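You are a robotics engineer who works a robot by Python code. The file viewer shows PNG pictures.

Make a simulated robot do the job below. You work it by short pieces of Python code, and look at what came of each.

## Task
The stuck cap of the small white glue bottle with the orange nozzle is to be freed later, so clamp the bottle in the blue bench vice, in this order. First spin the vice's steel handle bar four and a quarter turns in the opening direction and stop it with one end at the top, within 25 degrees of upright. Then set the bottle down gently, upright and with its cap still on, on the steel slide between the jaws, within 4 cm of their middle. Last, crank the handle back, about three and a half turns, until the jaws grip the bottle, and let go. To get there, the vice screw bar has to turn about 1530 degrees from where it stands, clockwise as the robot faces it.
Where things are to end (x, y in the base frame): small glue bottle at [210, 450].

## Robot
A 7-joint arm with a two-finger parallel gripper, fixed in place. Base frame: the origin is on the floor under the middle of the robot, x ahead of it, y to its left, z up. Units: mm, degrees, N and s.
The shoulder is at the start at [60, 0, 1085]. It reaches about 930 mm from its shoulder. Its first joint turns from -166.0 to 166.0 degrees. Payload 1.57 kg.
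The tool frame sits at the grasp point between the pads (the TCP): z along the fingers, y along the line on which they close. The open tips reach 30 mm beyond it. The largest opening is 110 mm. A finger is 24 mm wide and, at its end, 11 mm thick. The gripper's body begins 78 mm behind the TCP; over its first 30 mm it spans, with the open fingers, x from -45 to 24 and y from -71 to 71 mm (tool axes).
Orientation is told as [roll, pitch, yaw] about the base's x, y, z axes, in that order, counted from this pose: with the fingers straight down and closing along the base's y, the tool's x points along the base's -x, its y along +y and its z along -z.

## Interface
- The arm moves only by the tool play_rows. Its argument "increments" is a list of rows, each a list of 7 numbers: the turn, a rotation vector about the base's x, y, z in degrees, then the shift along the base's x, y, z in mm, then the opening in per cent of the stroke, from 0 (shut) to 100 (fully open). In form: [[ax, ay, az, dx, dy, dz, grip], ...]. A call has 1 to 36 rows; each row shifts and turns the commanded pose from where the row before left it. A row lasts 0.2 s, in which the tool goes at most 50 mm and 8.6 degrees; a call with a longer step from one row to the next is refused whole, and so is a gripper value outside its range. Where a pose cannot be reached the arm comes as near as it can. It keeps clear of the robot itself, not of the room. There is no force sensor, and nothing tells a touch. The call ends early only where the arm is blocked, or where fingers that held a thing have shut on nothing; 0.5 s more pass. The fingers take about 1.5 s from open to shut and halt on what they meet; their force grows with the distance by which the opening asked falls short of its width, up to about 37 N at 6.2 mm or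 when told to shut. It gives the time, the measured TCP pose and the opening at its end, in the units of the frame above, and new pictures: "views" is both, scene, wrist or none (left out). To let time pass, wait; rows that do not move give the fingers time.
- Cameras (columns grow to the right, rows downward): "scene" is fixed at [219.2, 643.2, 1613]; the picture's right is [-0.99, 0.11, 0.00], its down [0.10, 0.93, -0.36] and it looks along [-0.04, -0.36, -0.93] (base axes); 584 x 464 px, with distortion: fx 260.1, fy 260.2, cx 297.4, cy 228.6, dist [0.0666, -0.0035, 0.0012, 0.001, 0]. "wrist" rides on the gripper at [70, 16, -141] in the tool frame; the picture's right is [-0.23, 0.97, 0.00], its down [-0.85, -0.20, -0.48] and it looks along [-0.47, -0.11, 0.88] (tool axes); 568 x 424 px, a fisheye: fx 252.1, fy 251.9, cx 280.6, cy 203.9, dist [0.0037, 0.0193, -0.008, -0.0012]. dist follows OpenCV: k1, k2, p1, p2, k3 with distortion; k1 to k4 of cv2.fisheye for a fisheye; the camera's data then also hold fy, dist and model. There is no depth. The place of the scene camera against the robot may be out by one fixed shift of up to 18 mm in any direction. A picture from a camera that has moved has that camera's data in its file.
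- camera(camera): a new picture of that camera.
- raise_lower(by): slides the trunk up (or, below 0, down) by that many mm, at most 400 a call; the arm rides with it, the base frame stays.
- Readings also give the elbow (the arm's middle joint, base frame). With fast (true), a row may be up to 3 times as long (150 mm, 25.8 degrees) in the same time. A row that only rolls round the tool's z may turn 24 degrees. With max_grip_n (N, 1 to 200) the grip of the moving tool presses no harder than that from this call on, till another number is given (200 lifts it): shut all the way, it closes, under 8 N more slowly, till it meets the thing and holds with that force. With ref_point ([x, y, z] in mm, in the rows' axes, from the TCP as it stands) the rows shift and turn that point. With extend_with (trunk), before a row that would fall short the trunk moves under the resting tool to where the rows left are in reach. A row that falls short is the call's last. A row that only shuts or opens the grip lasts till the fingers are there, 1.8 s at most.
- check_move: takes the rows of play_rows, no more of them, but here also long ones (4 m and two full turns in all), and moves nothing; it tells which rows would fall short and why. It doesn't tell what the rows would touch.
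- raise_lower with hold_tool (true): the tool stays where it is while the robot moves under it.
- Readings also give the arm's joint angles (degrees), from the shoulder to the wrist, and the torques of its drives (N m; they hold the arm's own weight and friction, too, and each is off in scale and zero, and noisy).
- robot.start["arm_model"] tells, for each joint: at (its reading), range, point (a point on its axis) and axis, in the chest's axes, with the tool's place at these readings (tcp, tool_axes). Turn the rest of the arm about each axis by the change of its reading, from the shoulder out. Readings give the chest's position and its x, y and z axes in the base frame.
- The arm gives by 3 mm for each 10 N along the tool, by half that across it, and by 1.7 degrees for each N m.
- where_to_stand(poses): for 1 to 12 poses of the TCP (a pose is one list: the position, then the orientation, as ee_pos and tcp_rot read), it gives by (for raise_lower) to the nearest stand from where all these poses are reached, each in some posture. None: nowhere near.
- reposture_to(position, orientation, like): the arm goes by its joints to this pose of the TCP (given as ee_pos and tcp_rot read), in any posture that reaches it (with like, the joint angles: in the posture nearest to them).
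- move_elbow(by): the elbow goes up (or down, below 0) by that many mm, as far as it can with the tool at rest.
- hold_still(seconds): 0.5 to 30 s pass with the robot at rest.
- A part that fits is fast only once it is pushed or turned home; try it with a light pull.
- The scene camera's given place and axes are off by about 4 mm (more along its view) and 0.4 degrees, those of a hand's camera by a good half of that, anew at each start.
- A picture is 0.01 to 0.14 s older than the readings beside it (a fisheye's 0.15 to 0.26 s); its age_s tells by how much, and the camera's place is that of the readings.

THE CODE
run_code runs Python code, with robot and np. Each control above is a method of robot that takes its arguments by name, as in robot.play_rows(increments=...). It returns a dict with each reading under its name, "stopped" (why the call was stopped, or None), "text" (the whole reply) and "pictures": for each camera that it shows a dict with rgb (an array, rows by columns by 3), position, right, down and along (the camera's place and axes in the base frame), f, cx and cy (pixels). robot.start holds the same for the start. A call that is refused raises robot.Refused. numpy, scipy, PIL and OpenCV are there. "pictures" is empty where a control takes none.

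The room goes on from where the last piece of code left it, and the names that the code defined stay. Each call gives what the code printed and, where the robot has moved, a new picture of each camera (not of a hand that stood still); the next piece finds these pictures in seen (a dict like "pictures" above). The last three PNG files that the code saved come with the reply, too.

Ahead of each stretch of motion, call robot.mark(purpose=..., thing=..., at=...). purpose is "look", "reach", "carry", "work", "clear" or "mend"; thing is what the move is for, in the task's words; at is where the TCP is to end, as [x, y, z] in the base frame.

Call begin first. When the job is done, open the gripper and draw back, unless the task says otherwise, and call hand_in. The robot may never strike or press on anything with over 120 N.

Request:
begin()

```text
The code runs in /workdir/runs/start0.
clock: 0.0
ee_pos: [238.2, 395.5, 1169.5]
tcp_rot: [0.0, 0.1, 0.0]
width: 110.1
joint angles: [-66.0, -2.6, 15.2, 79.0, 1.6, 88.4, 64.4]
joint torques: [-0.47, -11.2, -10.98, -8.26, -0.12, 0.2, 0.27]
elbow: [86.3, 61.4, 1385.3]
trunk travel left (down, up): [-492.0, 98.0]
chest position: [0.5, 0.4, 1084.2]
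chest axes: [[1.0, 0.0002, 0.0], [-0.0002, 1.0, -0.0001], [0.0, 0.0001, 1.0]]
at 0 s; pictures: scene, wrist
```

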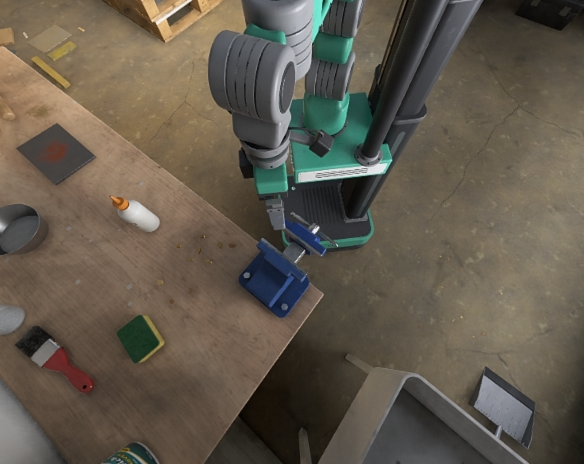

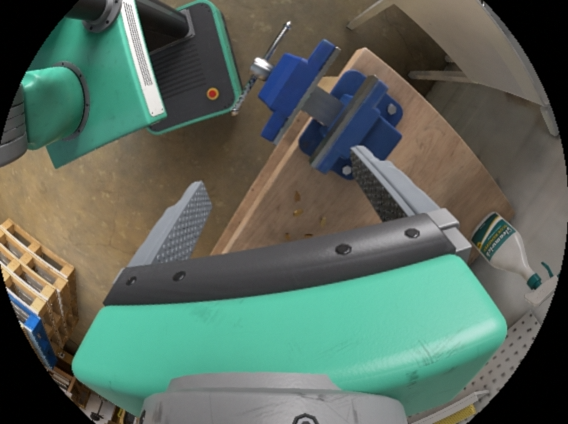

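```python
import cv2, json
from PIL import Image
S=robot.start
for k,v in S.items():
    if k!='pictures': print(k, v)
for c,p in S['pictures'].items():
    print(c,{k:v for k,v in p.items() if k!='rgb'})
def crop(p,box,s,name):
    im=Image.fromarray(p['rgb']).crop(box)
    im=im.resize((im.width*s,im.height*s),Image.BICUBIC); im.save(name)
crop(S['pictures']['scene'],(220,180,360,330),7,'a.png')
crop(S['pictures']['wrist'],(210,0,420,200),5,'b.png')
crop(S['pictures']['scene'],(90,170,190,260),8,'c.png')
```

```text
stopped None
text clock: 0.0
ee_pos: [238.2, 395.5, 1169.5]
tcp_rot: [0.0, 0.1, 0.0]
width: 110.1
joint angles: [-66.0, -2.6, 15.2, 79.0, 1.6, 88.4, 64.4]
joint torques: [-0.47, -11.2, -10.98, -8.26, -0.12, 0.2, 0.27]
elbow: [86.3, 61.4, 1385.3]
trunk travel left (down, up): [-492.0, 98.0]
chest position: [0.5, 0.4, 1084.2]
chest axes: [[1.0, 0.0002, 0.0], [-0.0002, 1.0, -0.0001], [0.0, 0.0001, 1.0]]
clock 0.0
ee_pos [238.2, 395.5, 1169.5]
tcp_rot [0.0, 0.1, 0.0]
width 110.1
joint angles [-66.0, -2.6, 15.2, 79.0, 1.6, 88.4, 64.4]
joint torques [-0.47, -11.2, -10.98, -8.26, -0.12, 0.2, 0.27]
elbow [86.3, 61.4, 1385.3]
trunk travel left (down, up) [-492.0, 98.0]
chest position [0.5, 0.4, 1084.2]
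chest axes [[1.0, 0.0002, 0.0], [-0.0002, 1.0, -0.0001], [0.0, 0.0001, 1.0]]
arm_model {'at': [-65.97, -2.59, 15.15, 79.02, 1.55, 88.43, 64.4], 'range': [[-164.0, 164.0], [-84.0, 118.0], [-26.0, 95.0], [2.0, 147.0], [-84.0, 84.0], [-115.0, 115.0], [-172.0, 172.0]], 'point': [[60.0, -0.1, -164.0], [60.0, -0.1, 0.1], [57.1, -6.6, 156.3], [85.7, 57.5, 300.9], [205.4, 325.8, 330.0], [238.7, 395.5, 327.9], [238.8, 395.5, 257.9]], 'axis': [[0.0, 0.0001, -1.0], [-0.9133, 0.4072, 0.0001], [-0.9133, 0.4072, 0.0001], [-0.9133, 0.4072, 0.0001], [-0.0112, -0.025, -0.9996], [-0.902, 0.4318, -0.0007], [0.0007, -0.0002, -1.0]], 'slides': [False, False, False, False, False, False, False], 'tcp': [238.9, 395.5, 84.9], 'tool_axes': [[-1.0, -0.0003, -0.0007], [-0.0003, 1.0, -0.0002], [0.0007, -0.0002, -1.0]]}
scene {'position': array([ 219.2,  643.2, 1613. ]), 'right': array([-0.994 ,  0.1098,  0.    ]), 'down': array([ 0.1025,  0.9284, -0.3572]), 'along': array([-0.0392, -0.3551, -0.934 ]), 'f': 260.1, 'cx': 297.4, 'cy': 228.6, 'fy': 260.2, 'dist': array([ 0.0666, -0.0035,  0.0012,  0.001 ,  0.    ]), 'model': 'radial', 'age_s': 0.068}
wrist {'position': array([ 168.6,  411.7, 1310. ]), 'right': array([2.244e-01, 9.745e-01, 5.000e-04]), 'down': array([ 0.8554, -0.1973,  0.479 ]), 'along': array([ 0.4669, -0.1071, -0.8778]), 'f': 252.1, 'cx': 280.6, 'cy': 203.9, 'fy': 251.9, 'dist': array([ 0.0037,  0.0193, -0.008 , -0.0012]), 'model': 'fisheye', 'age_s': 0.185}
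at 0 s; pictures: a.png, b.png, c.png
```

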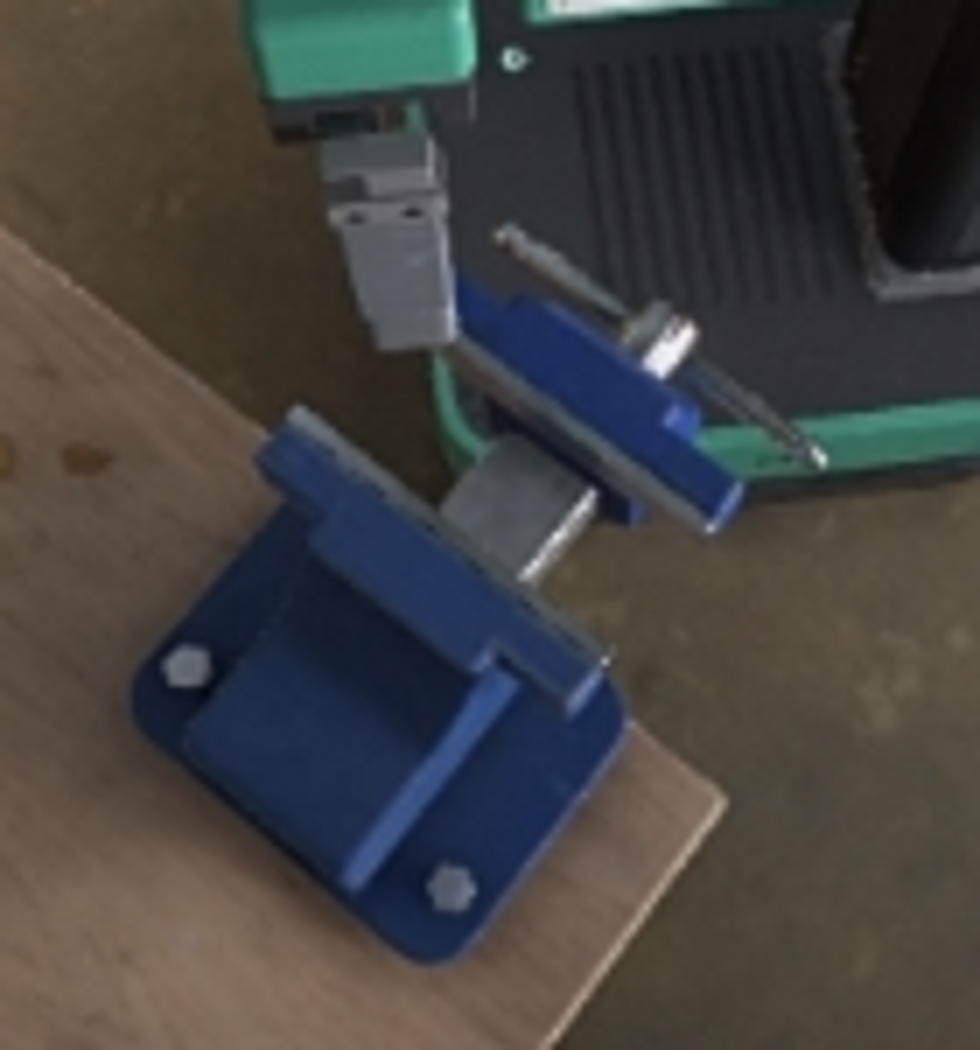

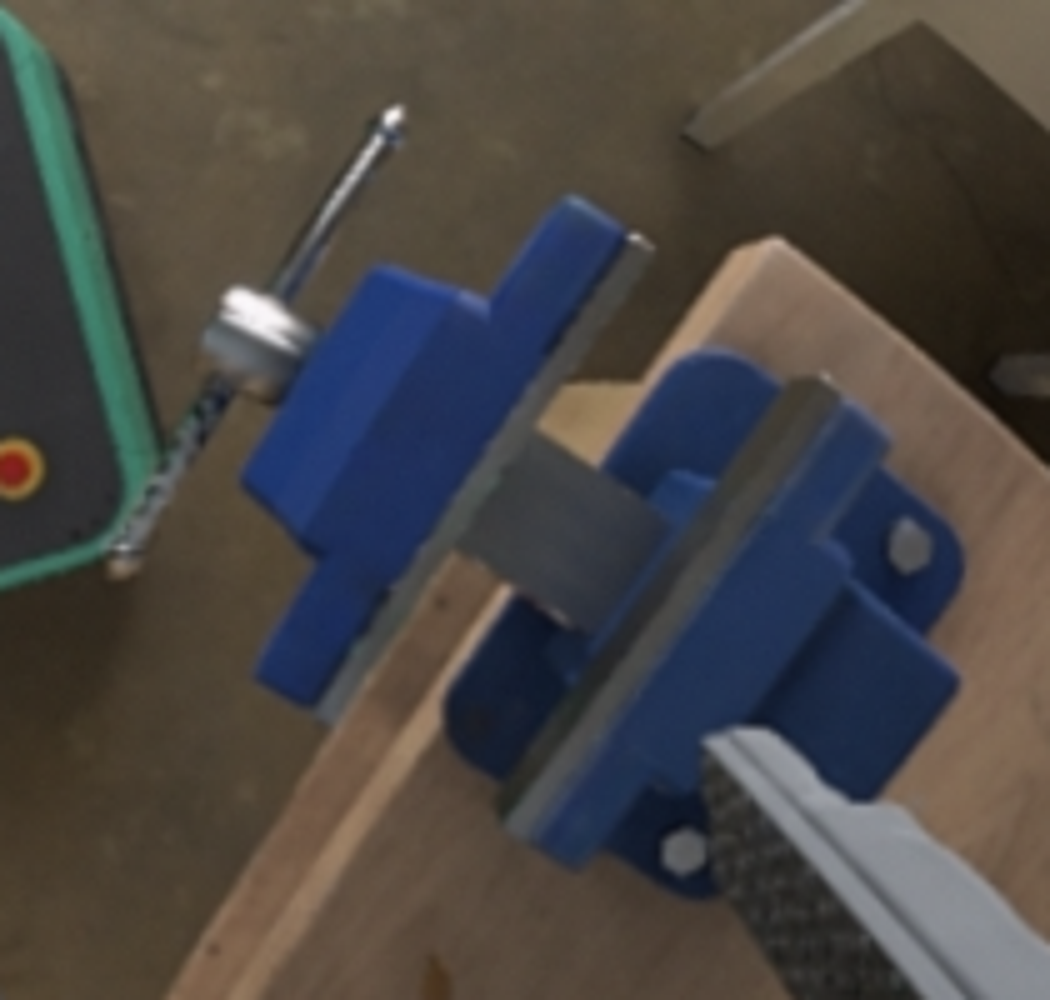

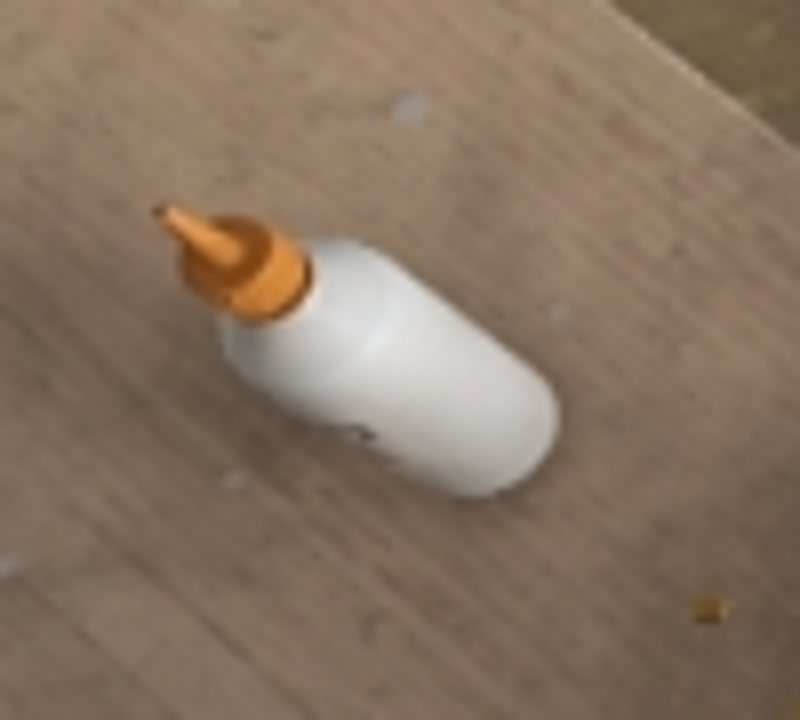

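```python
from scipy.spatial.transform import Rotation as Rot
from scipy.optimize import least_squares
np.set_printoptions(precision=1,suppress=True,linewidth=150)
def Kmat(p): return np.array([[p['f'],0,p['cx']],[0,p['fy'],p['cy']],[0,0,1.]])
def Rc(p):
    M=np.array([p['right'],p['down'],p['along']],float).T
    u,s,v=np.linalg.svd(M); return u@v
def ray(p,uv):
    pts=np.array(uv,float).reshape(1,1,2)
    if p['model']=='fisheye': n=cv2.fisheye.undistortPoints(pts,Kmat(p),np.array(p['dist'],float))
    else: n=cv2.undistortPoints(pts,Kmat(p),np.array(p['dist'],float))
    d=Rc(p)@np.array([n[0,0,0],n[0,0,1],1]); return np.array(p['position'],float),d/np.linalg.norm(d)
def proj(p,X):
    X=np.atleast_2d(np.array(X,float)); c=(X-p['position'])@Rc(p)
    if p['model']=='fisheye':
        r=np.hypot(c[:,0],c[:,1]); th=np.arctan2(r,c[:,2]); k=p['dist']
        td=th*(1+k[0]*th**2+k[1]*th**4+k[2]*th**6+k[3]*th**8)
        return np.c_[p['cx']+p['f']*td*c[:,0]/r,p['cy']+p['fy']*td*c[:,1]/r]
    return cv2.projectPoints(c.reshape(-1,1,3),np.zeros(3),np.zeros(3),Kmat(p),np.array(p['dist'],float))[0].reshape(-1,2)
def tri(*obs):
    A=np.zeros((3,3));b=np.zeros(3);rs=[]
    for p,uv in obs:
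        o,d=ray(p,uv);M=np.eye(3)-np.outer(d,d);A+=M;b+=M@o;rs.append((o,M))
    X=np.linalg.solve(A,b); return X,[round(float(np.linalg.norm(M@(X-o))),1) for o,M in rs]
def onz(p,uv,z):
    o,d=ray(p,uv); return o+d*(z-o[2])/d[2]
def un(box,s,xy): return (box[0]+(xy[0]+.5)/s-.5, box[1]+(xy[1]+.5)/s-.5)
s0=S['pictures']['scene'];w0=S['pictures']['wrist']
A=lambda x,y:un((220,180),7,(x,y)); B=lambda x,y:un((210,0),5,(x,y))
pairs={'barL':(A(815,457),B(393,120)),'barR':(A(508,238),B(123,565)),'hub':(A(662,338),B(255,340)),
'boltL':(A(451,888),B(908,545)),'boltR':(A(187,665),B(685,852)),'corner':(A(727,797),B(776,238)),
'fixL':(A(608,660),B(826,376)),'fixR':(A(298,407),B(505,825)),'movL':(A(712,532),B(652,245)),
'movLo':(A(745,487),B(570,197)),'anvil':(A(347,875),B(958,682))}
for k,(a,b) in pairs.items(): print(k,*tri((s0,a),(w0,b)))
```

```text
barL [ 89.9 441.1 925. ] [0.2, 0.2]
barR [201.8 331.8 922.8] [1.7, 1.7]
hub [145.6 388.  934.7] [1.6, 1.6]
boltL [248.7 584.9 901.3] [0.7, 0.7]
boltR [343.4 490.8 904.1] [1.1, 1.1]
corner [139.5 561.3 880.7] [1.0, 1.0]
fixL [ 184.5  526.2 1000.3] [0.4, 0.4]
fixR [ 283.5  425.4 1003.2] [0.6, 0.6]
movL [ 145.6  487.4 1005.6] [1.2, 1.2]
movLo [ 131.   471.5 1000.9] [0.9, 0.9]
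anvil [284.  579.6 946.7] [2.1, 2.1]
at 0 s; pictures: none, as the robot has not moved
```

```python
AM=S['arm_model']
q0=np.array(AM['at']);rng=np.array(AM['range']);PT=np.array(AM['point']);AX=np.array(AM['axis']);AX/=np.linalg.norm(AX,axis=1)[:,None]
T0=np.array(AM['tool_axes']).T;tcp0=np.array(AM['tcp'])
def fk(q,cz=1084.2,allp=False):
    R=np.eye(3);t=np.zeros(3);ps=[]
    for i in range(7):
        ps.append(R@PT[i]+t)
        Ri=Rot.from_rotvec(AX[i]*np.radians(q[i]-q0[i])).as_matrix()
        t=t+R@(PT[i]-Ri@PT[i]);R=R@Ri
    c=np.array([0.5,0.4,cz])
    if allp: return R@tcp0+t+c,R@T0,np.array(ps)+c
    return R@tcp0+t+c,R@T0
RD=np.diag([-1.,1,-1])
def rpy2R(r): return Rot.from_euler('xyz',r,degrees=True).as_matrix()@RD
def R2rpy(R): return Rot.from_matrix(R@RD.T).as_euler('xyz',degrees=True)
print(fk(S['joint angles']))
H=np.array([146,386.5,924.]);ang=np.radians(45.6)
av=np.array([np.cos(ang),np.sin(ang),0]);lv=np.array([-np.sin(ang),np.cos(ang),0]);zv=np.array([0,0,1.])
def toolR(az,el,roll=0):
    # z points at azimuth az, el degrees below level; roll 0: camera (+x) up/outer, y level
    az,el=np.radians([az,el]);z=np.array([np.cos(az)*np.cos(el),np.sin(az)*np.cos(el),-np.sin(el)])
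    y=np.array([np.sin(az),-np.cos(az),0]);x=np.cross(y,z)
    return np.c_[x,y,z]@Rot.from_euler('z',roll,degrees=True).as_matrix()
for az in (45.6,60,75):
  for el in (0,15,30,45):
    R=toolR(az,el)
    poses=[list(H-20*R[:,2]+55*(np.cos(t)*lv+np.sin(t)*zv))+list(R2rpy(R)) for t in np.radians(np.arange(0,360,45))]
    try: r=robot.where_to_stand(poses=[[float(x) for x in p] for p in poses]);print(az,el,r['text'][:200])
    except Exception as e: print(az,el,e)
crop(s0,(190,0,490,300),4,'a.png')
crop(w0,(0,0,300,220),4,'b.png')
```

```text
(array([ 239.3,  396.1, 1168.9]), array([[-1.,  0.,  0.],
       [ 0.,  1., -0.],
       [-0., -0., -1.]]))
solution.py:74: UserWarning: Gimbal lock detected. Setting third angle to zero since it is not possible to uniquely determine all angles.
45.6 0 by: None
45.6 15 by: None
45.6 30 by: None
45.6 45 by: None
60 0 by: None
60 15 by: None
60 30 by: None
60 45 by: None
75 0 by: None
75 15 by: None
75 30 by: None
75 45 by: None
at 0 s; pictures: scene, wrist, a.png, b.png
```

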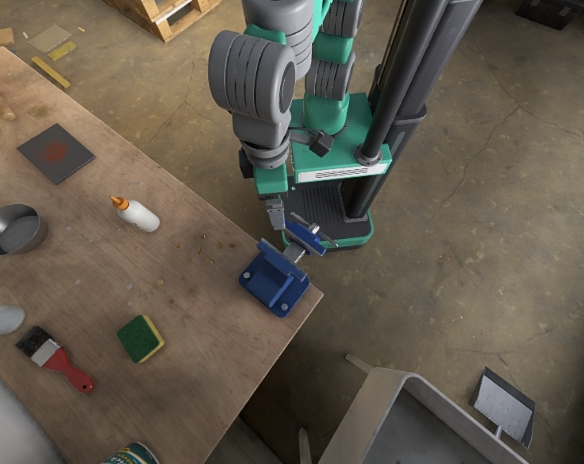

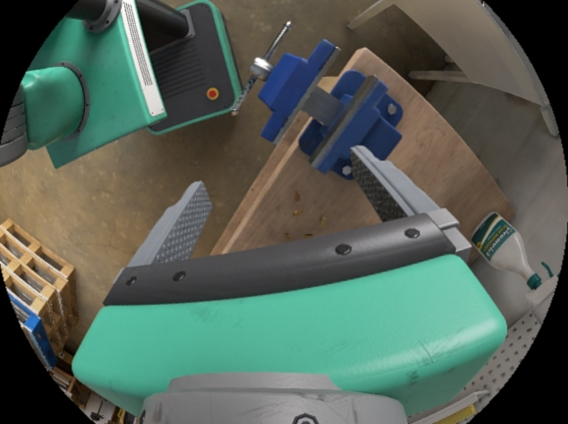

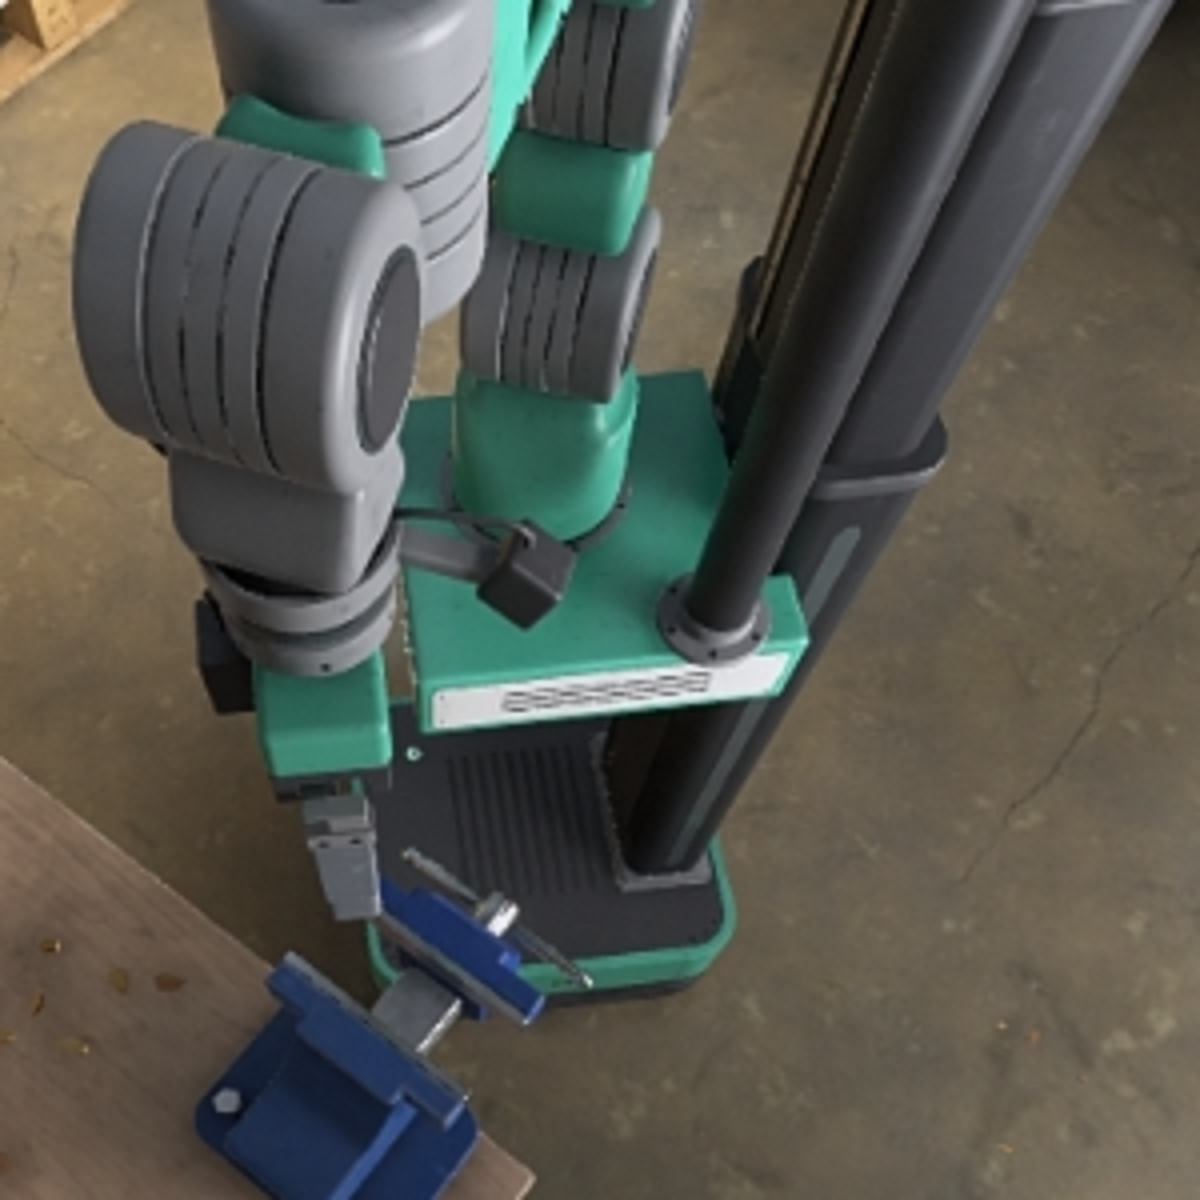

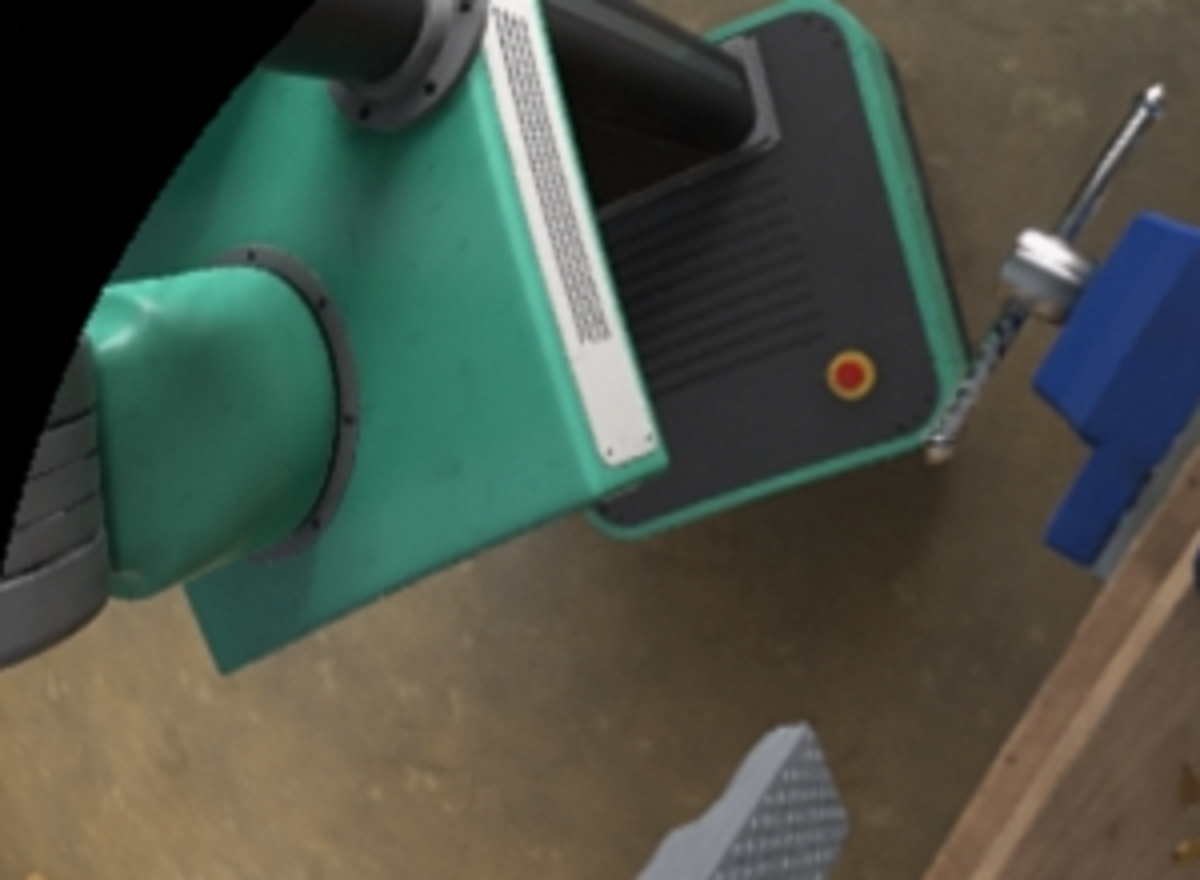

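```python
A=lambda x,y:un((190,0),4,(x,y)); B=lambda x,y:un((0,0),4,(x,y))
print('chest top corner',tri((s0,A(420,685)),(w0,B(590,500))))
print('chest bot corner',tri((s0,A(422,735)),(w0,B(668,465))))
for uv in [(712,615),(805,635),(790,575),(700,372)]: print(onz(s0,A(*uv),920))
def ik(p,R,cz,qi,w=0.02):
    def f(q):
        pp,RR=fk(q,cz)
        return np.r_[pp-p,Rot.from_matrix(RR@R.T).as_rotvec()*300,w*(q-qi)]
    r=least_squares(f,np.clip(qi,rng[:,0]+.01,rng[:,1]-.01),bounds=(rng[:,0],rng[:,1]),max_nfev=40)
    return r.x,np.linalg.norm(r.fun[:6])
import time,warnings
warnings.filterwarnings('ignore')
t=time.time()
for az in (30,45.6,60,75):
  for el in (0,20,40,55):
    out=[]
    for roll in (90,180,-90):
        R=toolR(az,el,roll)
        poses=[list(H-10*av-15*R[:,2]+55*(np.cos(t)*lv+np.sin(t)*zv))+list(R2rpy(R)) for t in np.radians(np.arange(0,360,60))]
        r=robot.where_to_stand(poses=[[float(x) for x in p] for p in poses]);out.append(r['text'][:60])
    print(az,el,out)
```

```text
chest top corner (array([176.5, 155.9, 876. ]), [3.0, 3.0])
chest bot corner (array([176. , 170.2, 817. ]), [1.2, 1.2])
[-59.2 150.2 920. ]
[-127.   177.5  920. ]
[-128.   120.2  920. ]
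[-97.4 -97.8 920. ]
30 0 ['by: None', 'by: None', 'by: None']
30 20 ['by: None', 'by: None', 'by: None']
30 40 ['by: None', 'by: None', 'by: None']
30 55 ['by: None', 'by: None', 'by: None']
45.6 0 ['by: None', 'by: None', 'by: None']
45.6 20 ['by: None', 'by: None', 'by: None']
45.6 40 ['by: None', 'by: None', 'by: None']
45.6 55 ['by: None', 'by: None', 'by: None']
60 0 ['by: None', 'by: None', 'by: None']
60 20 ['by: None', 'by: None', 'by: None']
60 40 ['by: None', 'by: None', 'by: None']
60 55 ['by: 0.0', 'by: 0.0', 'by: 0.0']
75 0 ['by: None', 'by: None', 'by: None']
75 20 ['by: None', 'by: None', 'by: None']
75 40 ['by: -200.0', 'by: -200.0', 'by: -200.0']
75 55 ['by: 0.0', 'by: 0.0', 'by: 0.0']
at 0 s; pictures: scene, wrist
```

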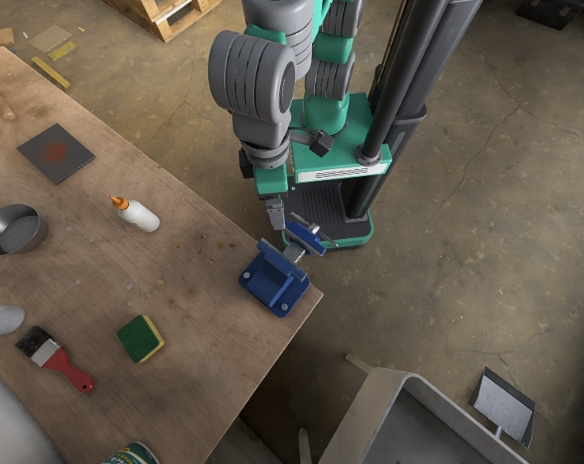

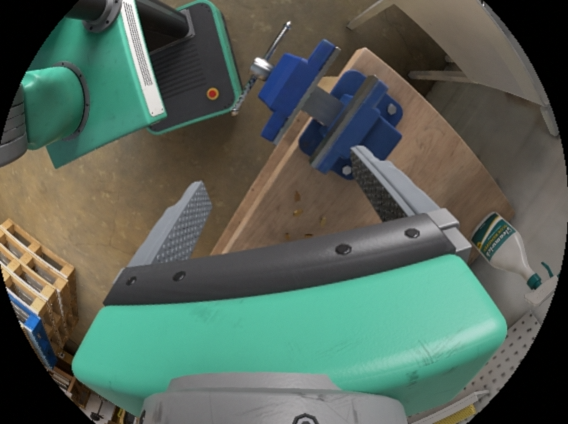

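```python
def crankR(az,el,sgn=1):
    z=toolR(az,el)[:,2]
    x=-(av-(av@z)*z)*sgn; x/=np.linalg.norm(x)   # sgn=1: camera away from the bar's plane
    return np.c_[x,np.cross(z,x),z]
for az in (65,70,75,80,85,90,95):
  for el in (15,25,32,40,47):
    out=[]
    for sg in (1,-1):
        R=crankR(az,el,sg)
        poses=[list(H-d*av-30*R[:,2]+58*(np.cos(t)*lv+np.sin(t)*zv))+list(R2rpy(R)) for d,t in [(22,t) for t in np.radians(np.arange(0,360,45))]+[(0,t) for t in np.radians(np.arange(0,360,90))]]
        r=robot.where_to_stand(poses=[[float(x) for x in p] for p in poses]);out.append(r['text'][:60])
    print(az,el,round(np.degrees(np.arccos(R[:,2]@av)),1),out)
A=lambda x,y:un((220,180),7,(x,y)); B=lambda x,y:un((210,0),5,(x,y))
V=lambda X:np.array([(X-H)@av,(X-H)@lv,X[2]])
pairs={'frontL':(A(697,405),B(380,266)),'frontR':(A(527,296),B(243,483)),'midL':(A(675,410),B(452,290)),'slideL':(A(596,490),B(540,428))}
for k,(a,b) in pairs.items():
    X,e=tri((s0,a),(w0,b));print(k,V(X),e)
crop(s0,(275,205,335,270),16,'a.png')
crop(w0,(225,10,345,150),8,'b.png')
```

```text
65 15 24.3 ['by: None', 'by: None']
65 25 31.3 ['by: None', 'by: None']
65 32 36.9 ['by: None', 'by: None']
65 40 43.7 ['by: None', 'by: None']
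65 47 50.0 ['by: None', 'by: None']
70 15 28.4 ['by: None', 'by: None']
70 25 34.4 ['by: None', 'by: None']
70 32 39.4 ['by: None', 'by: None']
70 40 45.8 ['by: None', 'by: None']
70 47 51.6 ['by: None', 'by: None']
75 15 32.7 ['by: None', 'by: None']
75 25 37.9 ['by: None', 'by: None']
75 32 42.4 ['by: None', 'by: None']
75 40 48.1 ['by: -200.0', 'by: -200.0']
75 47 53.5 ['by: -200.0', 'by: -200.0']
80 15 37.2 ['by: None', 'by: None']
80 25 41.6 ['by: None', 'by: None']
80 32 45.6 ['by: None', 'by: None']
80 40 50.8 ['by: None', 'by: None']
80 47 55.8 ['by: -200.0', 'by: -200.0']
85 15 41.7 ['by: None', 'by: None']
85 25 45.5 ['by: None', 'by: None']
85 32 49.1 ['by: None', 'by: None']
85 40 53.7 ['by: None', 'by: None']
85 47 58.2 ['by: None', 'by: None']
90 15 46.4 ['by: None', 'by: None']
90 25 49.6 ['by: None', 'by: None']
90 32 52.7 ['by: None', 'by: None']
90 40 56.8 ['by: None', 'by: None']
90 47 60.8 ['by: None', 'by: None']
95 15 51.1 ['by: None', 'by: None']
95 25 53.9 ['by: None', 'by: None']
95 32 56.5 ['by: None', 'by: None']
95 40 60.1 ['by: None', 'by: None']
95 47 63.7 ['by: None', 'by: None']
frontL [ 21.8  34.2 959.4] [0.4, 0.4]
frontR [ 23.6 -40.5 957.1] [5.2, 5.2]
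midL [ 40.5  34.6 997.4] [0.4, 0.4]
slideL [ 77.4  22.7 972.7] [4.1, 4.1]
at 0 s; pictures: scene, wrist, a.png, b.png
```

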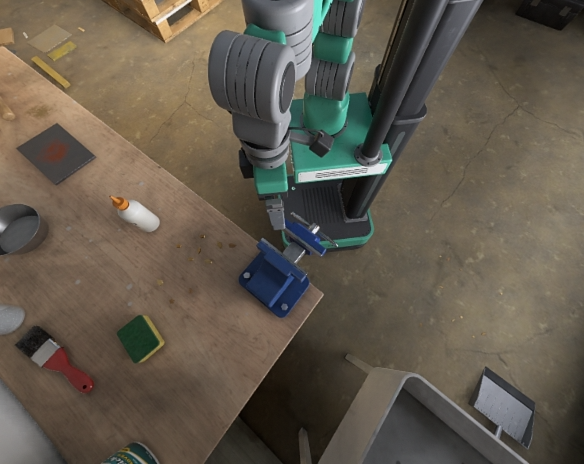

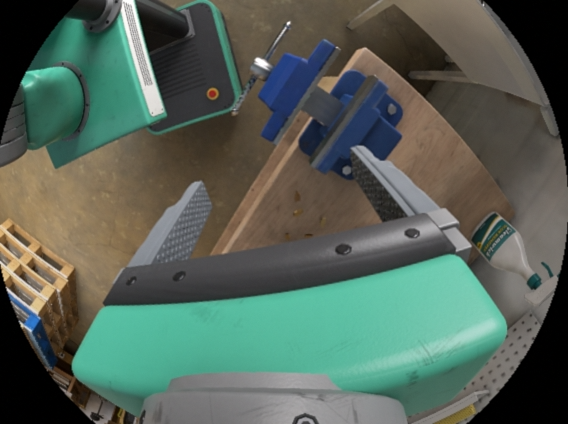

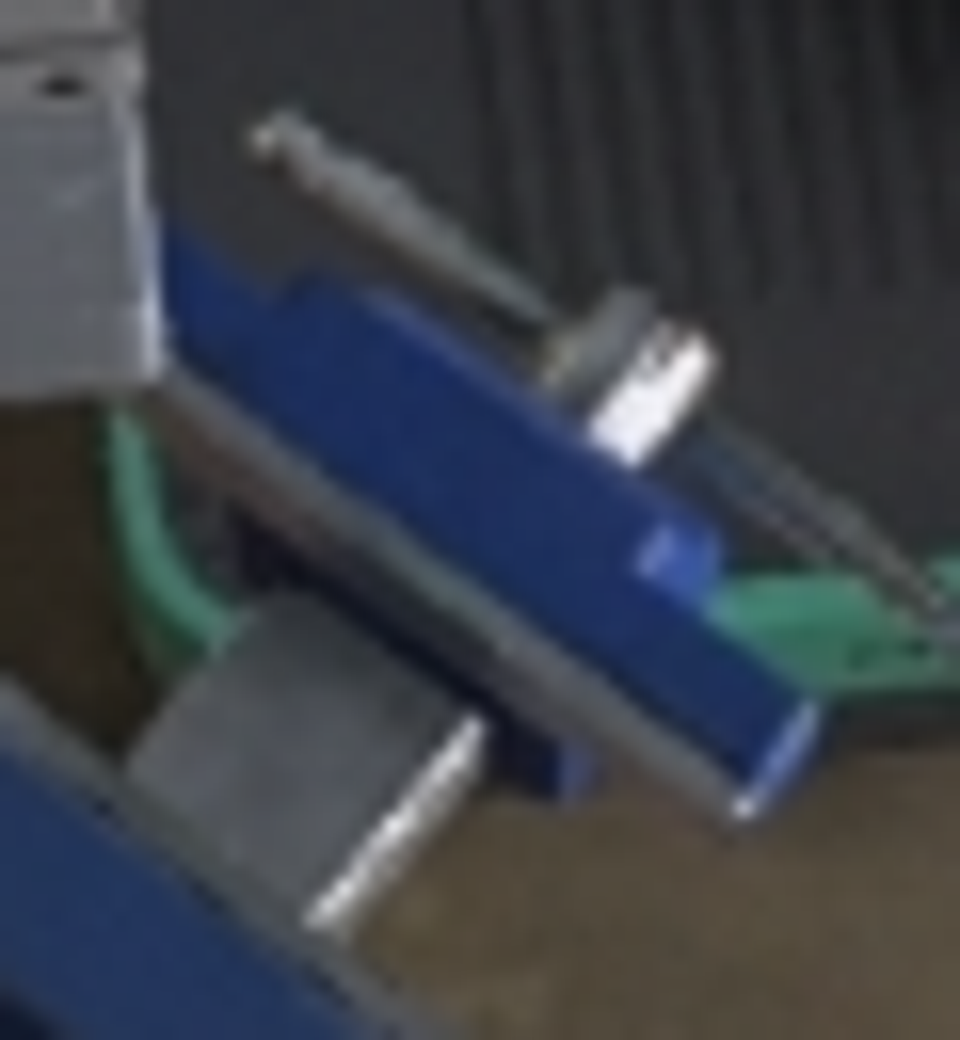

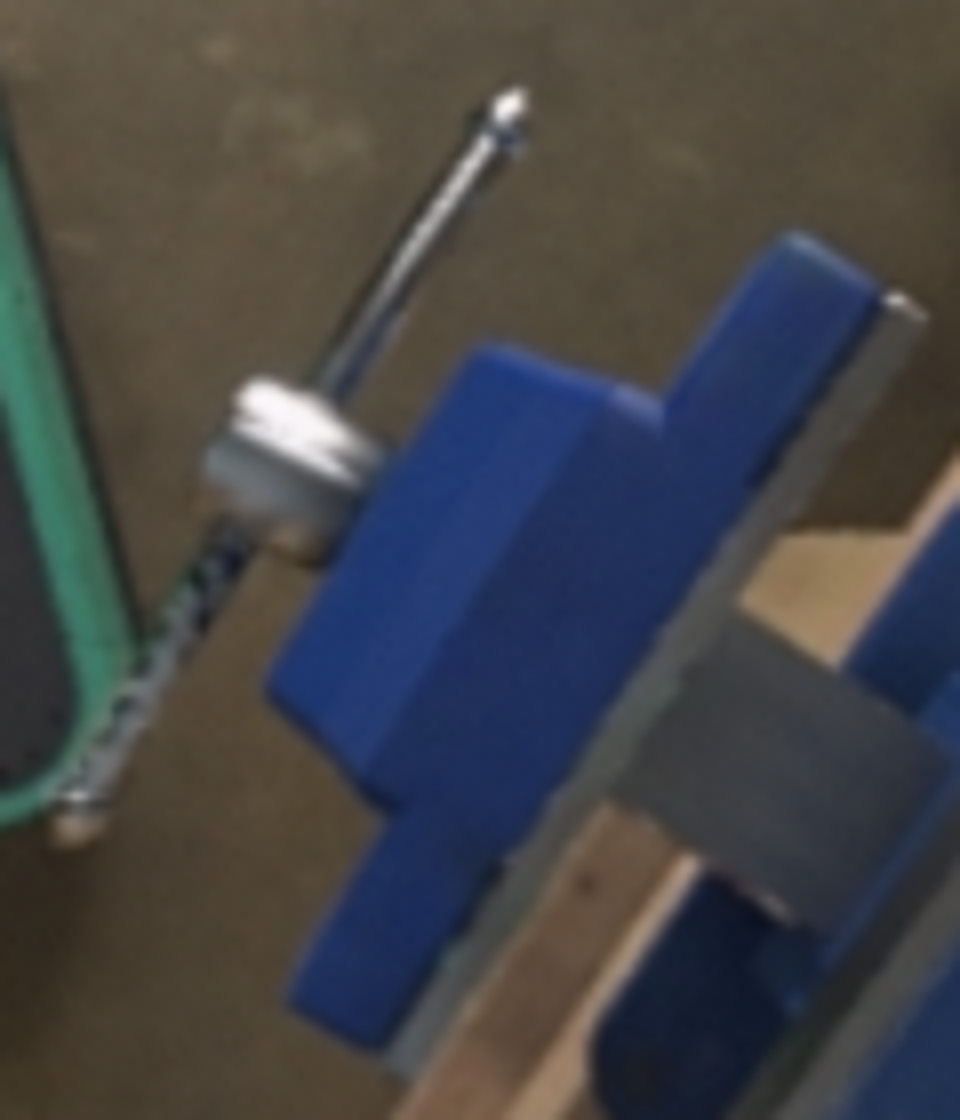

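```python
def rod(a,t):
    K=np.array([[0,-a[2],a[1]],[a[2],0,-a[0]],[-a[1],a[0],0]]);return np.eye(3)+np.sin(t)*K+(1-np.cos(t))*K@K
def fk(q,cz=1084.2,allp=False):
    R=np.eye(3);t=np.zeros(3);ps=[]
    for i in range(7):
        ps.append(R@PT[i]+t)
        Ri=rod(AX[i],np.radians(q[i]-q0[i]))
        t=t+R@(PT[i]-Ri@PT[i]);R=R@Ri
    c=np.array([0.5,0.4,cz])
    if allp: return R@tcp0+t+c,R@T0,np.array(ps)+c
    return R@tcp0+t+c,R@T0
post=onz(s0,un((190,0),4,(712,615)),876);print(post)
t0=time.time()
for cz in (960,884,820,760,700):
  for az,el in ((75,40),(72,32)):
    R=crankR(az,el);q=np.array([-85,-50,60,90,10,30,45.]);print('cz',cz,az,el)
    for t in np.radians(np.arange(0,360,90)):
        p=H-22*av-30*R[:,2]+58*(np.cos(t)*lv+np.sin(t)*zv)
        q,e=ik(p,R,cz,q);ps=fk(q,cz,1)[2]
        print('  ',q,round(e,1),np.linalg.norm(ps[3:,:2]-post[:2],axis=1))
print(time.time()-t0)
```

```text
[-76.9 118.9 876. ]
cz 960 75 40
   [-106.2  -71.    57.2  121.1   25.9   24.8   51. ] 0.0 [317.2  99.6 143.9 189.9]
   [-91.9 -79.4  49.  123.8  16.1  36.7  42.5] 0.0 [350.3 136.7 161.2 195.7]
   [-57.1 -84.   43.1 139.7 -16.1  31.6  38.1] 0.0 [311.9 184.3 195.  217.5]
   [-90.1 -78.6  53.5 137.7  12.1  18.1  47.2] 0.0 [334.4 138.8 161.3 195.8]
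cz 960 72 32
   [-116.8  -73.1   58.9  126.2   38.4   15.5   59. ] 0.0 [327.4  77.2 119.  171.2]
   [-106.8  -83.4   48.1  131.3   32.9   27.    47. ] 0.0 [381.3 122.  139.6 177.7]
   [-66.6 -84.   38.3 147.   -5.   21.9  42. ] 11.5 [342.9 173.2 182.2 208.3]
   [-104.   -79.3   52.3  144.6   27.     7.9   57.5] 0.0 [355.8 122.3 139.6 177.7]
cz 884 75 40
   [-107.6  -69.4   53.1  112.2   30.2   35.    45.1] 0.0 [323.5  96.2 143.9 189.9]
   [-94.1 -75.4  47.6 111.3  21.2  46.1  38.2] 0.0 [344.5 132.8 161.2 195.7]
   [-54.5 -80.9  41.  128.4 -21.   41.5  42. ] 0.0 [302.9 187.3 195.  217.4]
   [-90.9 -76.8  46.1 131.4  14.   29.7  44.6] 0.0 [348.4 138.1 161.3 195.8]
cz 884 72 32
   [-118.1  -72.4   54.2  118.    42.4   25.    50.9] 0.0 [338.4  75.2 119.  171.2]
   [-109.5  -79.4   46.6  118.7   39.2   35.2   40.1] 0.0 [375.7 117.3 139.6 177.7]
   [-66.1 -84.   33.4 140.1  -5.9  32.5  43.2] 0.1 [351.6 174.2 177.5 201.4]
   [-105.1  -76.3   41.1  140.6   29.3   18.8   51.9] 0.0 [376.2 123.5 139.6 177.7]
cz 820 75 40
   [-109.2  -64.9   49.2  103.2   35.5   42.    39.4] 0.0 [318.6  91.8 143.9 189.9]
   [-97.2 -69.   44.9 100.1  28.5  52.7  32.6] 0.0 [333.7 126.7 161.2 195.7]
   [-51.5 -72.7  34.3 120.4 -26.7  47.3  45.9] 0.1 [288.8 191.2 195.  217.4]
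   [-91.8 -69.6  36.6 126.4  16.1  36.8  42.4] 0.0 [350.2 136.7 161.3 195.8]
cz 820 72 32
   [-119.5  -68.7   50.6  109.    47.    31.4   43.9] 0.0 [335.4  71.3 119.  171.2]
   [-112.3  -72.9   44.1  107.3   46.1   40.4   33.3] 0.0 [363.7 111.1 139.6 177.7]
   [-64.5 -82.9  36.5 127.4  -8.3  40.9  44.6] 0.1 [339.4 175.3 177.5 201.4]
   [-106.9  -75.8   39.1  131.9   33.2   27.7   46.5] 0.0 [381.2 121.8 139.6 177.8]
cz 760 75 40
   [-111.2  -58.1   44.    94.3   42.1   47.6   32.7] 0.0 [307.1  86.2 143.9 189.9]
   [-101.4  -59.6   39.    90.    39.3   57.5   24.3] 0.0 [318.6 117.4 161.2 195.7]
   [-47.8 -61.6  23.5 114.6 -34.3  51.6  51.1] 0.1 [270.4 196.7 194.9 217.4]
   [-93.  -59.7  23.8 123.2  18.7  42.5  40.1] 0.0 [347.8 134.8 161.3 195.8]
cz 760 72 32
   [-120.9  -62.9   46.5   99.6   52.4   36.3   36.8] 0.0 [324.9  66.1 119.  171.2]
   [-115.2  -64.5   39.8   96.4   54.1   44.2   25.7] 0.0 [346.5 103.4 139.6 177.7]
   [-62.5 -72.9  28.3 120.6 -11.5  45.8  46.4] 0.2 [326.7 176.7 177.4 201.3]
   [-108.5  -66.6   28.4  127.3   36.8   32.7   42.5] 0.0 [378.7 119.3 139.6 177.8]
cz 700 75 40
   [-113.5  -48.5   36.3   85.3   51.    52.2   24. ] 0.0 [288.5  79.1 143.9 189.9]
   [-106.5  -46.    28.1   80.5   54.6   60.7   11.9] 0.0 [295.  104.4 161.3 195.7]
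   [-98.3 -84.   95.   36.9  74.   71.5 -16.4] 1.7 [255.8 123.6 193.9 216.7]
   [-102.3  -84.    72.4   79.8   41.8   58.1   22.4] 0.1 [315.2 115.3 161.2 195.7]
cz 700 72 32
   [-122.4  -54.8   40.9   89.7   59.    40.3   28.8] 0.0 [307.7  59.6 119.  171.2]
   [-118.   -53.7   33.2   85.    63.5   47.1   16.1] 0.0 [322.   93.8 139.6 177.7]
   [-87.2 -84.   56.2  91.   24.7  57.3  30.1] 1.8 [338.9 156.2 175.4 199.7]
   [-113.7  -79.5   55.5   99.1   49.8   42.5   29.7] 0.0 [356.  107.5 139.6 177.7]
1.201707363128662
at 0 s; pictures: none, as the robot has not moved
```

```python
from scipy.spatial.transform import Slerp
RC=54.;PROT=6.
def crank_pose(t,d,r=None,prot=None,az0=68,azA=9,el=41):
    r=RC if r is None else r; prot=PROT if prot is None else prot
    tr=np.radians(t); z=toolR(az0+azA*np.cos(tr),el)[:,2]
    R=Rot.from_euler('z',azA*np.cos(tr),degrees=True).as_matrix()@crankR(az0,el)
    u=z-(z@av)*av;u/=np.linalg.norm(u)
    tip=H-d*av+r*(np.cos(tr)*lv+np.sin(tr)*zv)+prot*av+8*u
    return tip-30*z,R
cmd=[np.array(S['ee_pos'],float),rpy2R(S['tcp_rot'])]
def rows_for(poses,grip,start=None):
    p,R=start if start is not None else cmd; rows=[]
    for i,(pn,Rn) in enumerate(poses):
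        g=grip[i] if hasattr(grip,'__len__') else grip
        rows.append([float(x) for x in np.r_[np.degrees(Rot.from_matrix(Rn@R.T).as_rotvec()),pn-p,g]]);p,R=pn,Rn
    return rows
for dz in (200,240):
  for d in (0,26):
    up=np.array([0,0,dz])
    ps=[crank_pose(t,d) for t in range(140,140+2*360,30)]
    ps=[(p+up,R) for p,R in ps]
    r=robot.check_move(increments=rows_for(ps,0));print(dz,d,r['text'])
    q=np.array([-85,-50,60,90,10,30,45.]);Q=[]
    for p,R in ps:
        q,e=ik(p,R,1084.2,q);Q.append(np.r_[q,e,np.linalg.norm(fk(q,1084.2,1)[2][4,:2]-post[:2])])
    print(np.min(Q,0),np.max(Q,0))
print(crank_pose(140,0)[0],R2rpy(crank_pose(140,0)[1]))
```

```text
200 0 every row is in reach
[-99.6 -76.7  47.5 105.8  16.1  28.8  30.9   0.  117.3] [-94.9 -66.1  57.6 122.8  38.5  42.3  39.3   0.  129.5]
200 26 every row is in reach
[-111.5  -79.    44.   109.2   23.4   30.7   29.8    0.    99. ] [-102.7  -68.    55.6  126.7   51.    42.7   40.7    0.   108.1]
240 0 every row is in reach
[-101.   -74.3   44.8  100.6   17.7   34.1   26.8    0.   114. ] [-95.4 -62.8  54.5 117.6  42.9  46.1  36.4   0.  128. ]
240 26 every row is in reach
[-113.1  -76.3   41.6  103.5   25.9   35.7   24.7    0.    94.4] [-103.6  -64.2   52.9  121.    56.2   46.    36.8    0.   106.1]
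[167.1 343.7 970.7] [ 31.5 -39.7  17.3]
at 0 s; pictures: scene, wrist
```

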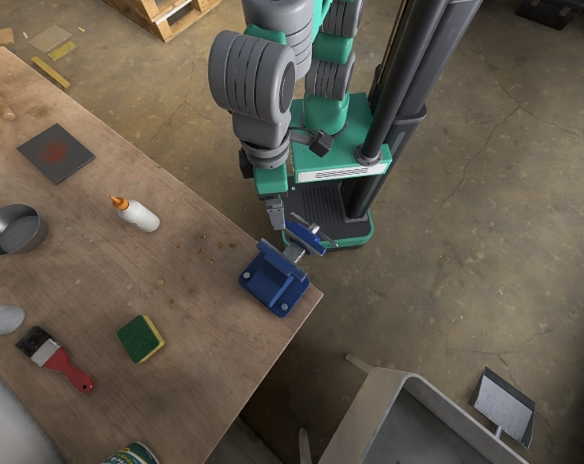

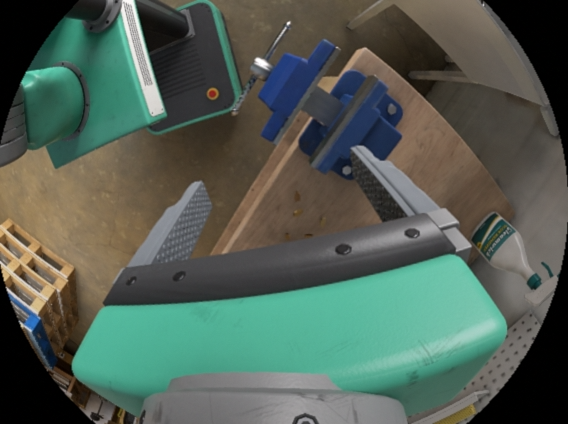

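```python
for dz in (200,250):
 for az0,azA,el in ((68,10,35),(68,10,30),(64,10,36),(64,11,41),(71,10,32)):
  out=[]
  for d in (0,30):
    up=np.array([0,0,dz])
    ps=[crank_pose(t,d,az0=az0,azA=azA,el=el) for t in range(140,140+2*360,30)]
    ps=[(p+up,R) for p,R in ps]
    r=robot.check_move(increments=rows_for(ps,0));out.append(r['text'][:230])
  print(dz,az0,azA,el,out)
```

```text
200 68 10 35 ['every row is in reach', 'every row is in reach']
200 68 10 30 ['every row is in reach', 'every row is in reach']
200 64 10 36 ['every row is in reach', 'every row is in reach']
200 64 11 41 ['every row is in reach', 'every row is in reach']
200 71 10 32 ['every row is in reach', 'every row is in reach']
250 68 10 35 ['every row is in reach', 'every row is in reach']
250 68 10 30 ['every row is in reach', 'every row is in reach']
250 64 10 36 ['every row is in reach', 'every row is in reach']
250 64 11 41 ['every row is in reach', 'every row is in reach']
250 71 10 32 ['every row is in reach', 'every row is in reach']
at 0 s; pictures: scene, wrist
```

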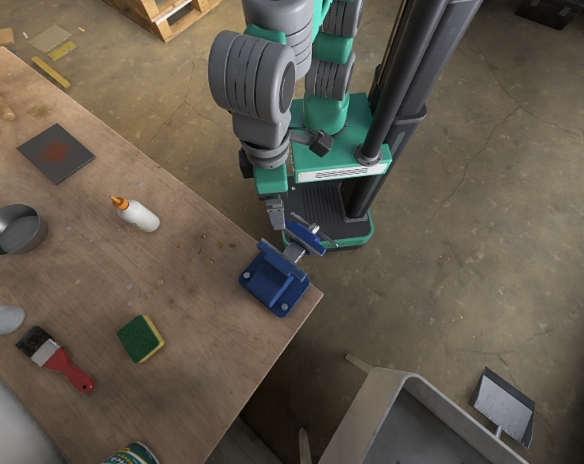

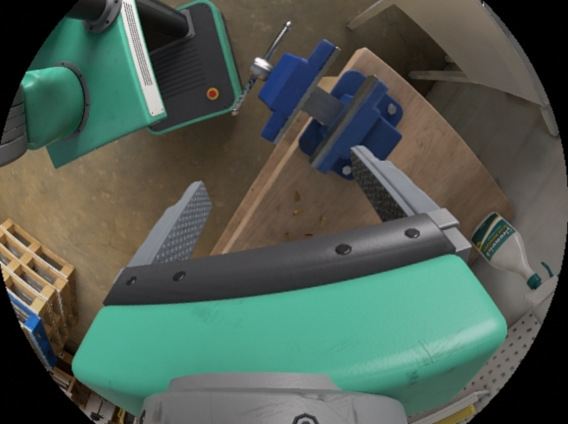

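```python
def segd(P,a,b):
    t=np.clip((P-a)@(b-a)/((b-a)@(b-a)),0,1);return np.linalg.norm(a+t*(b-a)-P)
CAM=np.array([70,16,-141.])
def survey(ps,cz=1084.2,q=None):
    q=np.array([-85,-50,60,90,10,30,45.]) if q is None else np.array(q,float);Q=[]
    for p,R in ps:
        q,e=ik(p,R,cz,q);J=fk(q,cz,1)[2];c=p+R@CAM
        Q.append(np.r_[q,e,segd(post[:2],J[3,:2],J[4,:2]),np.linalg.norm(J[5,:2]-post[:2]),np.linalg.norm(c[:2]-post[:2])])
    return np.array(Q)
for dz in (240,):
 for az0,azA,el in ((68,9,41),(68,10,35),(68,10,30),(71,10,32),(70,9,34),(64,10,36),(58,10,30)):
    up=np.array([0,0,dz]);d=24
    ps=[crank_pose(t,d,az0=az0,azA=azA,el=el) for t in range(140,140+360,30)]
    ps=[(p+up,R) for p,R in ps];Q=survey(ps)
    print(az0,azA,el,Q.min(0),Q.max(0)[:7],np.array([np.degrees(np.arccos(R[:,2]@av)) for p,R in ps]).max().round(),robot.check_move(increments=rows_for(ps,0))['text'][:200])
```

```text
68 9 41 [-112.   -75.9   41.8  103.6   25.2   35.6   25.     0.    95.9  145.8  159. ] [-102.9  -64.1   52.5  120.7   55.    46.    36.8] 50.0 every row is in reach
68 10 35 [-121.3  -79.9   43.3  108.6   25.6   29.    30.1    0.    91.5  131.5  153.5] [-104.4  -69.5   53.9  125.3   63.6   38.8   41.8] 46.0 every row is in reach
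68 10 30 [-128.2  -83.3   44.7  112.6   28.4   23.3   35.3    0.    91.4  122.6  150.1] [-107.3  -73.6   55.   129.1   69.5   32.8   47.2] 43.0 every row is in reach
71 10 32 [-121.2  -84.    43.2  112.5   17.6   25.9   36.4    0.   106.3  135.2  152.2] [-99.  -73.8  53.5 129.6  60.9  36.6  46.7] 46.0 every row is in reach
70 9 34 [-118.2  -82.5   42.9  109.9   23.1   28.1   33.1    0.   102.7  136.9  153.3] [-102.8  -71.8   53.9  127.6   58.4   38.5   43.8] 46.0 every row is in reach
64 10 36 [-124.   -75.5   43.6  106.3   35.5   29.6   25.1    0.    73.4  123.8  153.5] [-111.1  -65.2   53.7  122.2   69.1   38.4   38.4] 45.0 every row is in reach
58 10 30 [-133.6  -71.8   46.7  107.3   52.2   22.9   24.8    0.    43.1   98.6  149.9] [-123.9  -63.6   56.3  122.1   81.2   29.7   40.8] 37.0 would fall short: row 1, 2, 3, 4, 5, 6, 7, 8, 9, 10, 11, 12 (row 1: the arm would meet the robot's body; short by 34.0 mm and 18.0 degrees; no clear posture reaches the last pose from here; it does wi
at 0 s; pictures: scene, wrist
```

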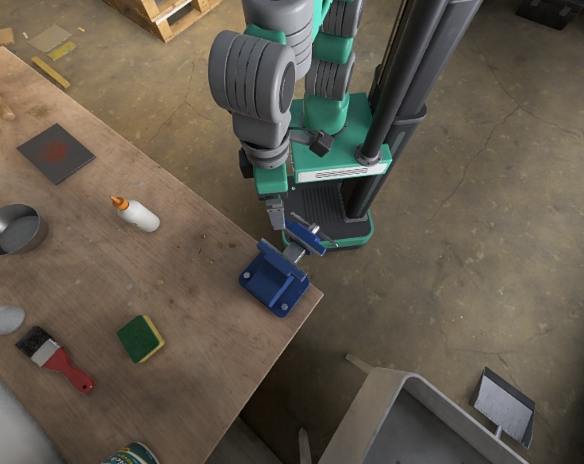

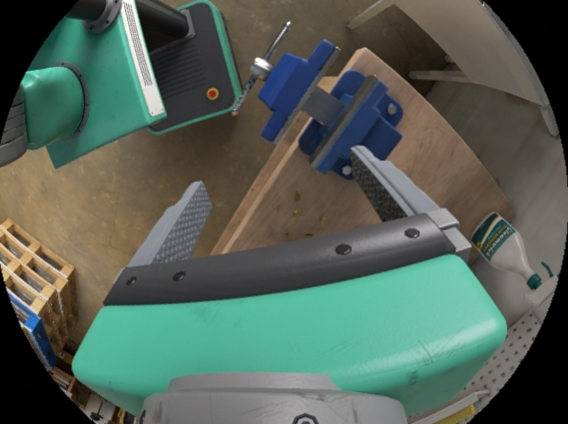

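```python
crank_pose.__defaults__=(None,None,69,9,37)
def line(a,b,n=None,step=35,dstep=7,ease=True):
    (p0,R0),(p1,R1)=a,b
    rv=Rot.from_matrix(R1@R0.T).as_rotvec()
    if n is None: n=int(np.ceil(max(np.linalg.norm(p1-p0)/step,np.degrees(np.linalg.norm(rv))/dstep,1)*(1.2 if ease else 1)))
    s=np.arange(1,n+1)/n
    if ease: s=0.6*s+0.4*(3*s**2-2*s**3)
    return [(p0+(p1-p0)*k,Rot.from_rotvec(rv*k).as_matrix()@R0) for k in s]
p,R=crank_pose(140,0);appr=(p+np.array([0,0,55])-5*av,R)
ps=line(cmd,appr);print(len(ps),appr[0])
print(robot.check_move(increments=rows_for(ps,0))['text'])
print(survey(ps,q=S['joint angles']))
```

```text
11 [ 163.   339.1 1024.3]
every row is in reach
[[-68.3  -6.5  15.5  84.5   8.5  83.2  58.2   0.  171.6 399.2 365.9]
 [-70.1 -11.7  16.9  90.6  10.8  76.7  55.9   0.  169.6 373.9 346.2]
 [-72.  -17.5  18.6  97.3  12.2  69.4  54.4   0.  167.3 345.1 323.9]
 [-74.3 -23.7  20.3 104.5  13.4  61.4  53.2   0.  164.4 314.2 300.1]
 [-77.  -30.   22.  111.9  14.8  53.   52.3   0.  160.6 282.9 276. ]
 [-80.  -36.   23.6 119.3  16.4  44.6  51.6   0.  156.  252.7 252.8]
 [-83.4 -41.6  25.2 126.4  18.3  36.3  51.3   0.  150.2 225.1 231.3]
 [-87.1 -46.6  26.6 132.9  20.6  28.4  51.4   0.  143.2 201.2 212.4]
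 [-91.1 -50.6  28.  138.7  23.3  21.2  52.    0.  135.1 181.8 196.5]
 [-95.2 -53.7  29.4 143.5  26.2  15.   53.    0.  126.9 167.1 183.9]
 [-98.9 -55.9  30.8 147.   29.1  10.   54.5   0.  121.8 156.8 174.6]]
at 0 s; pictures: scene, wrist
```

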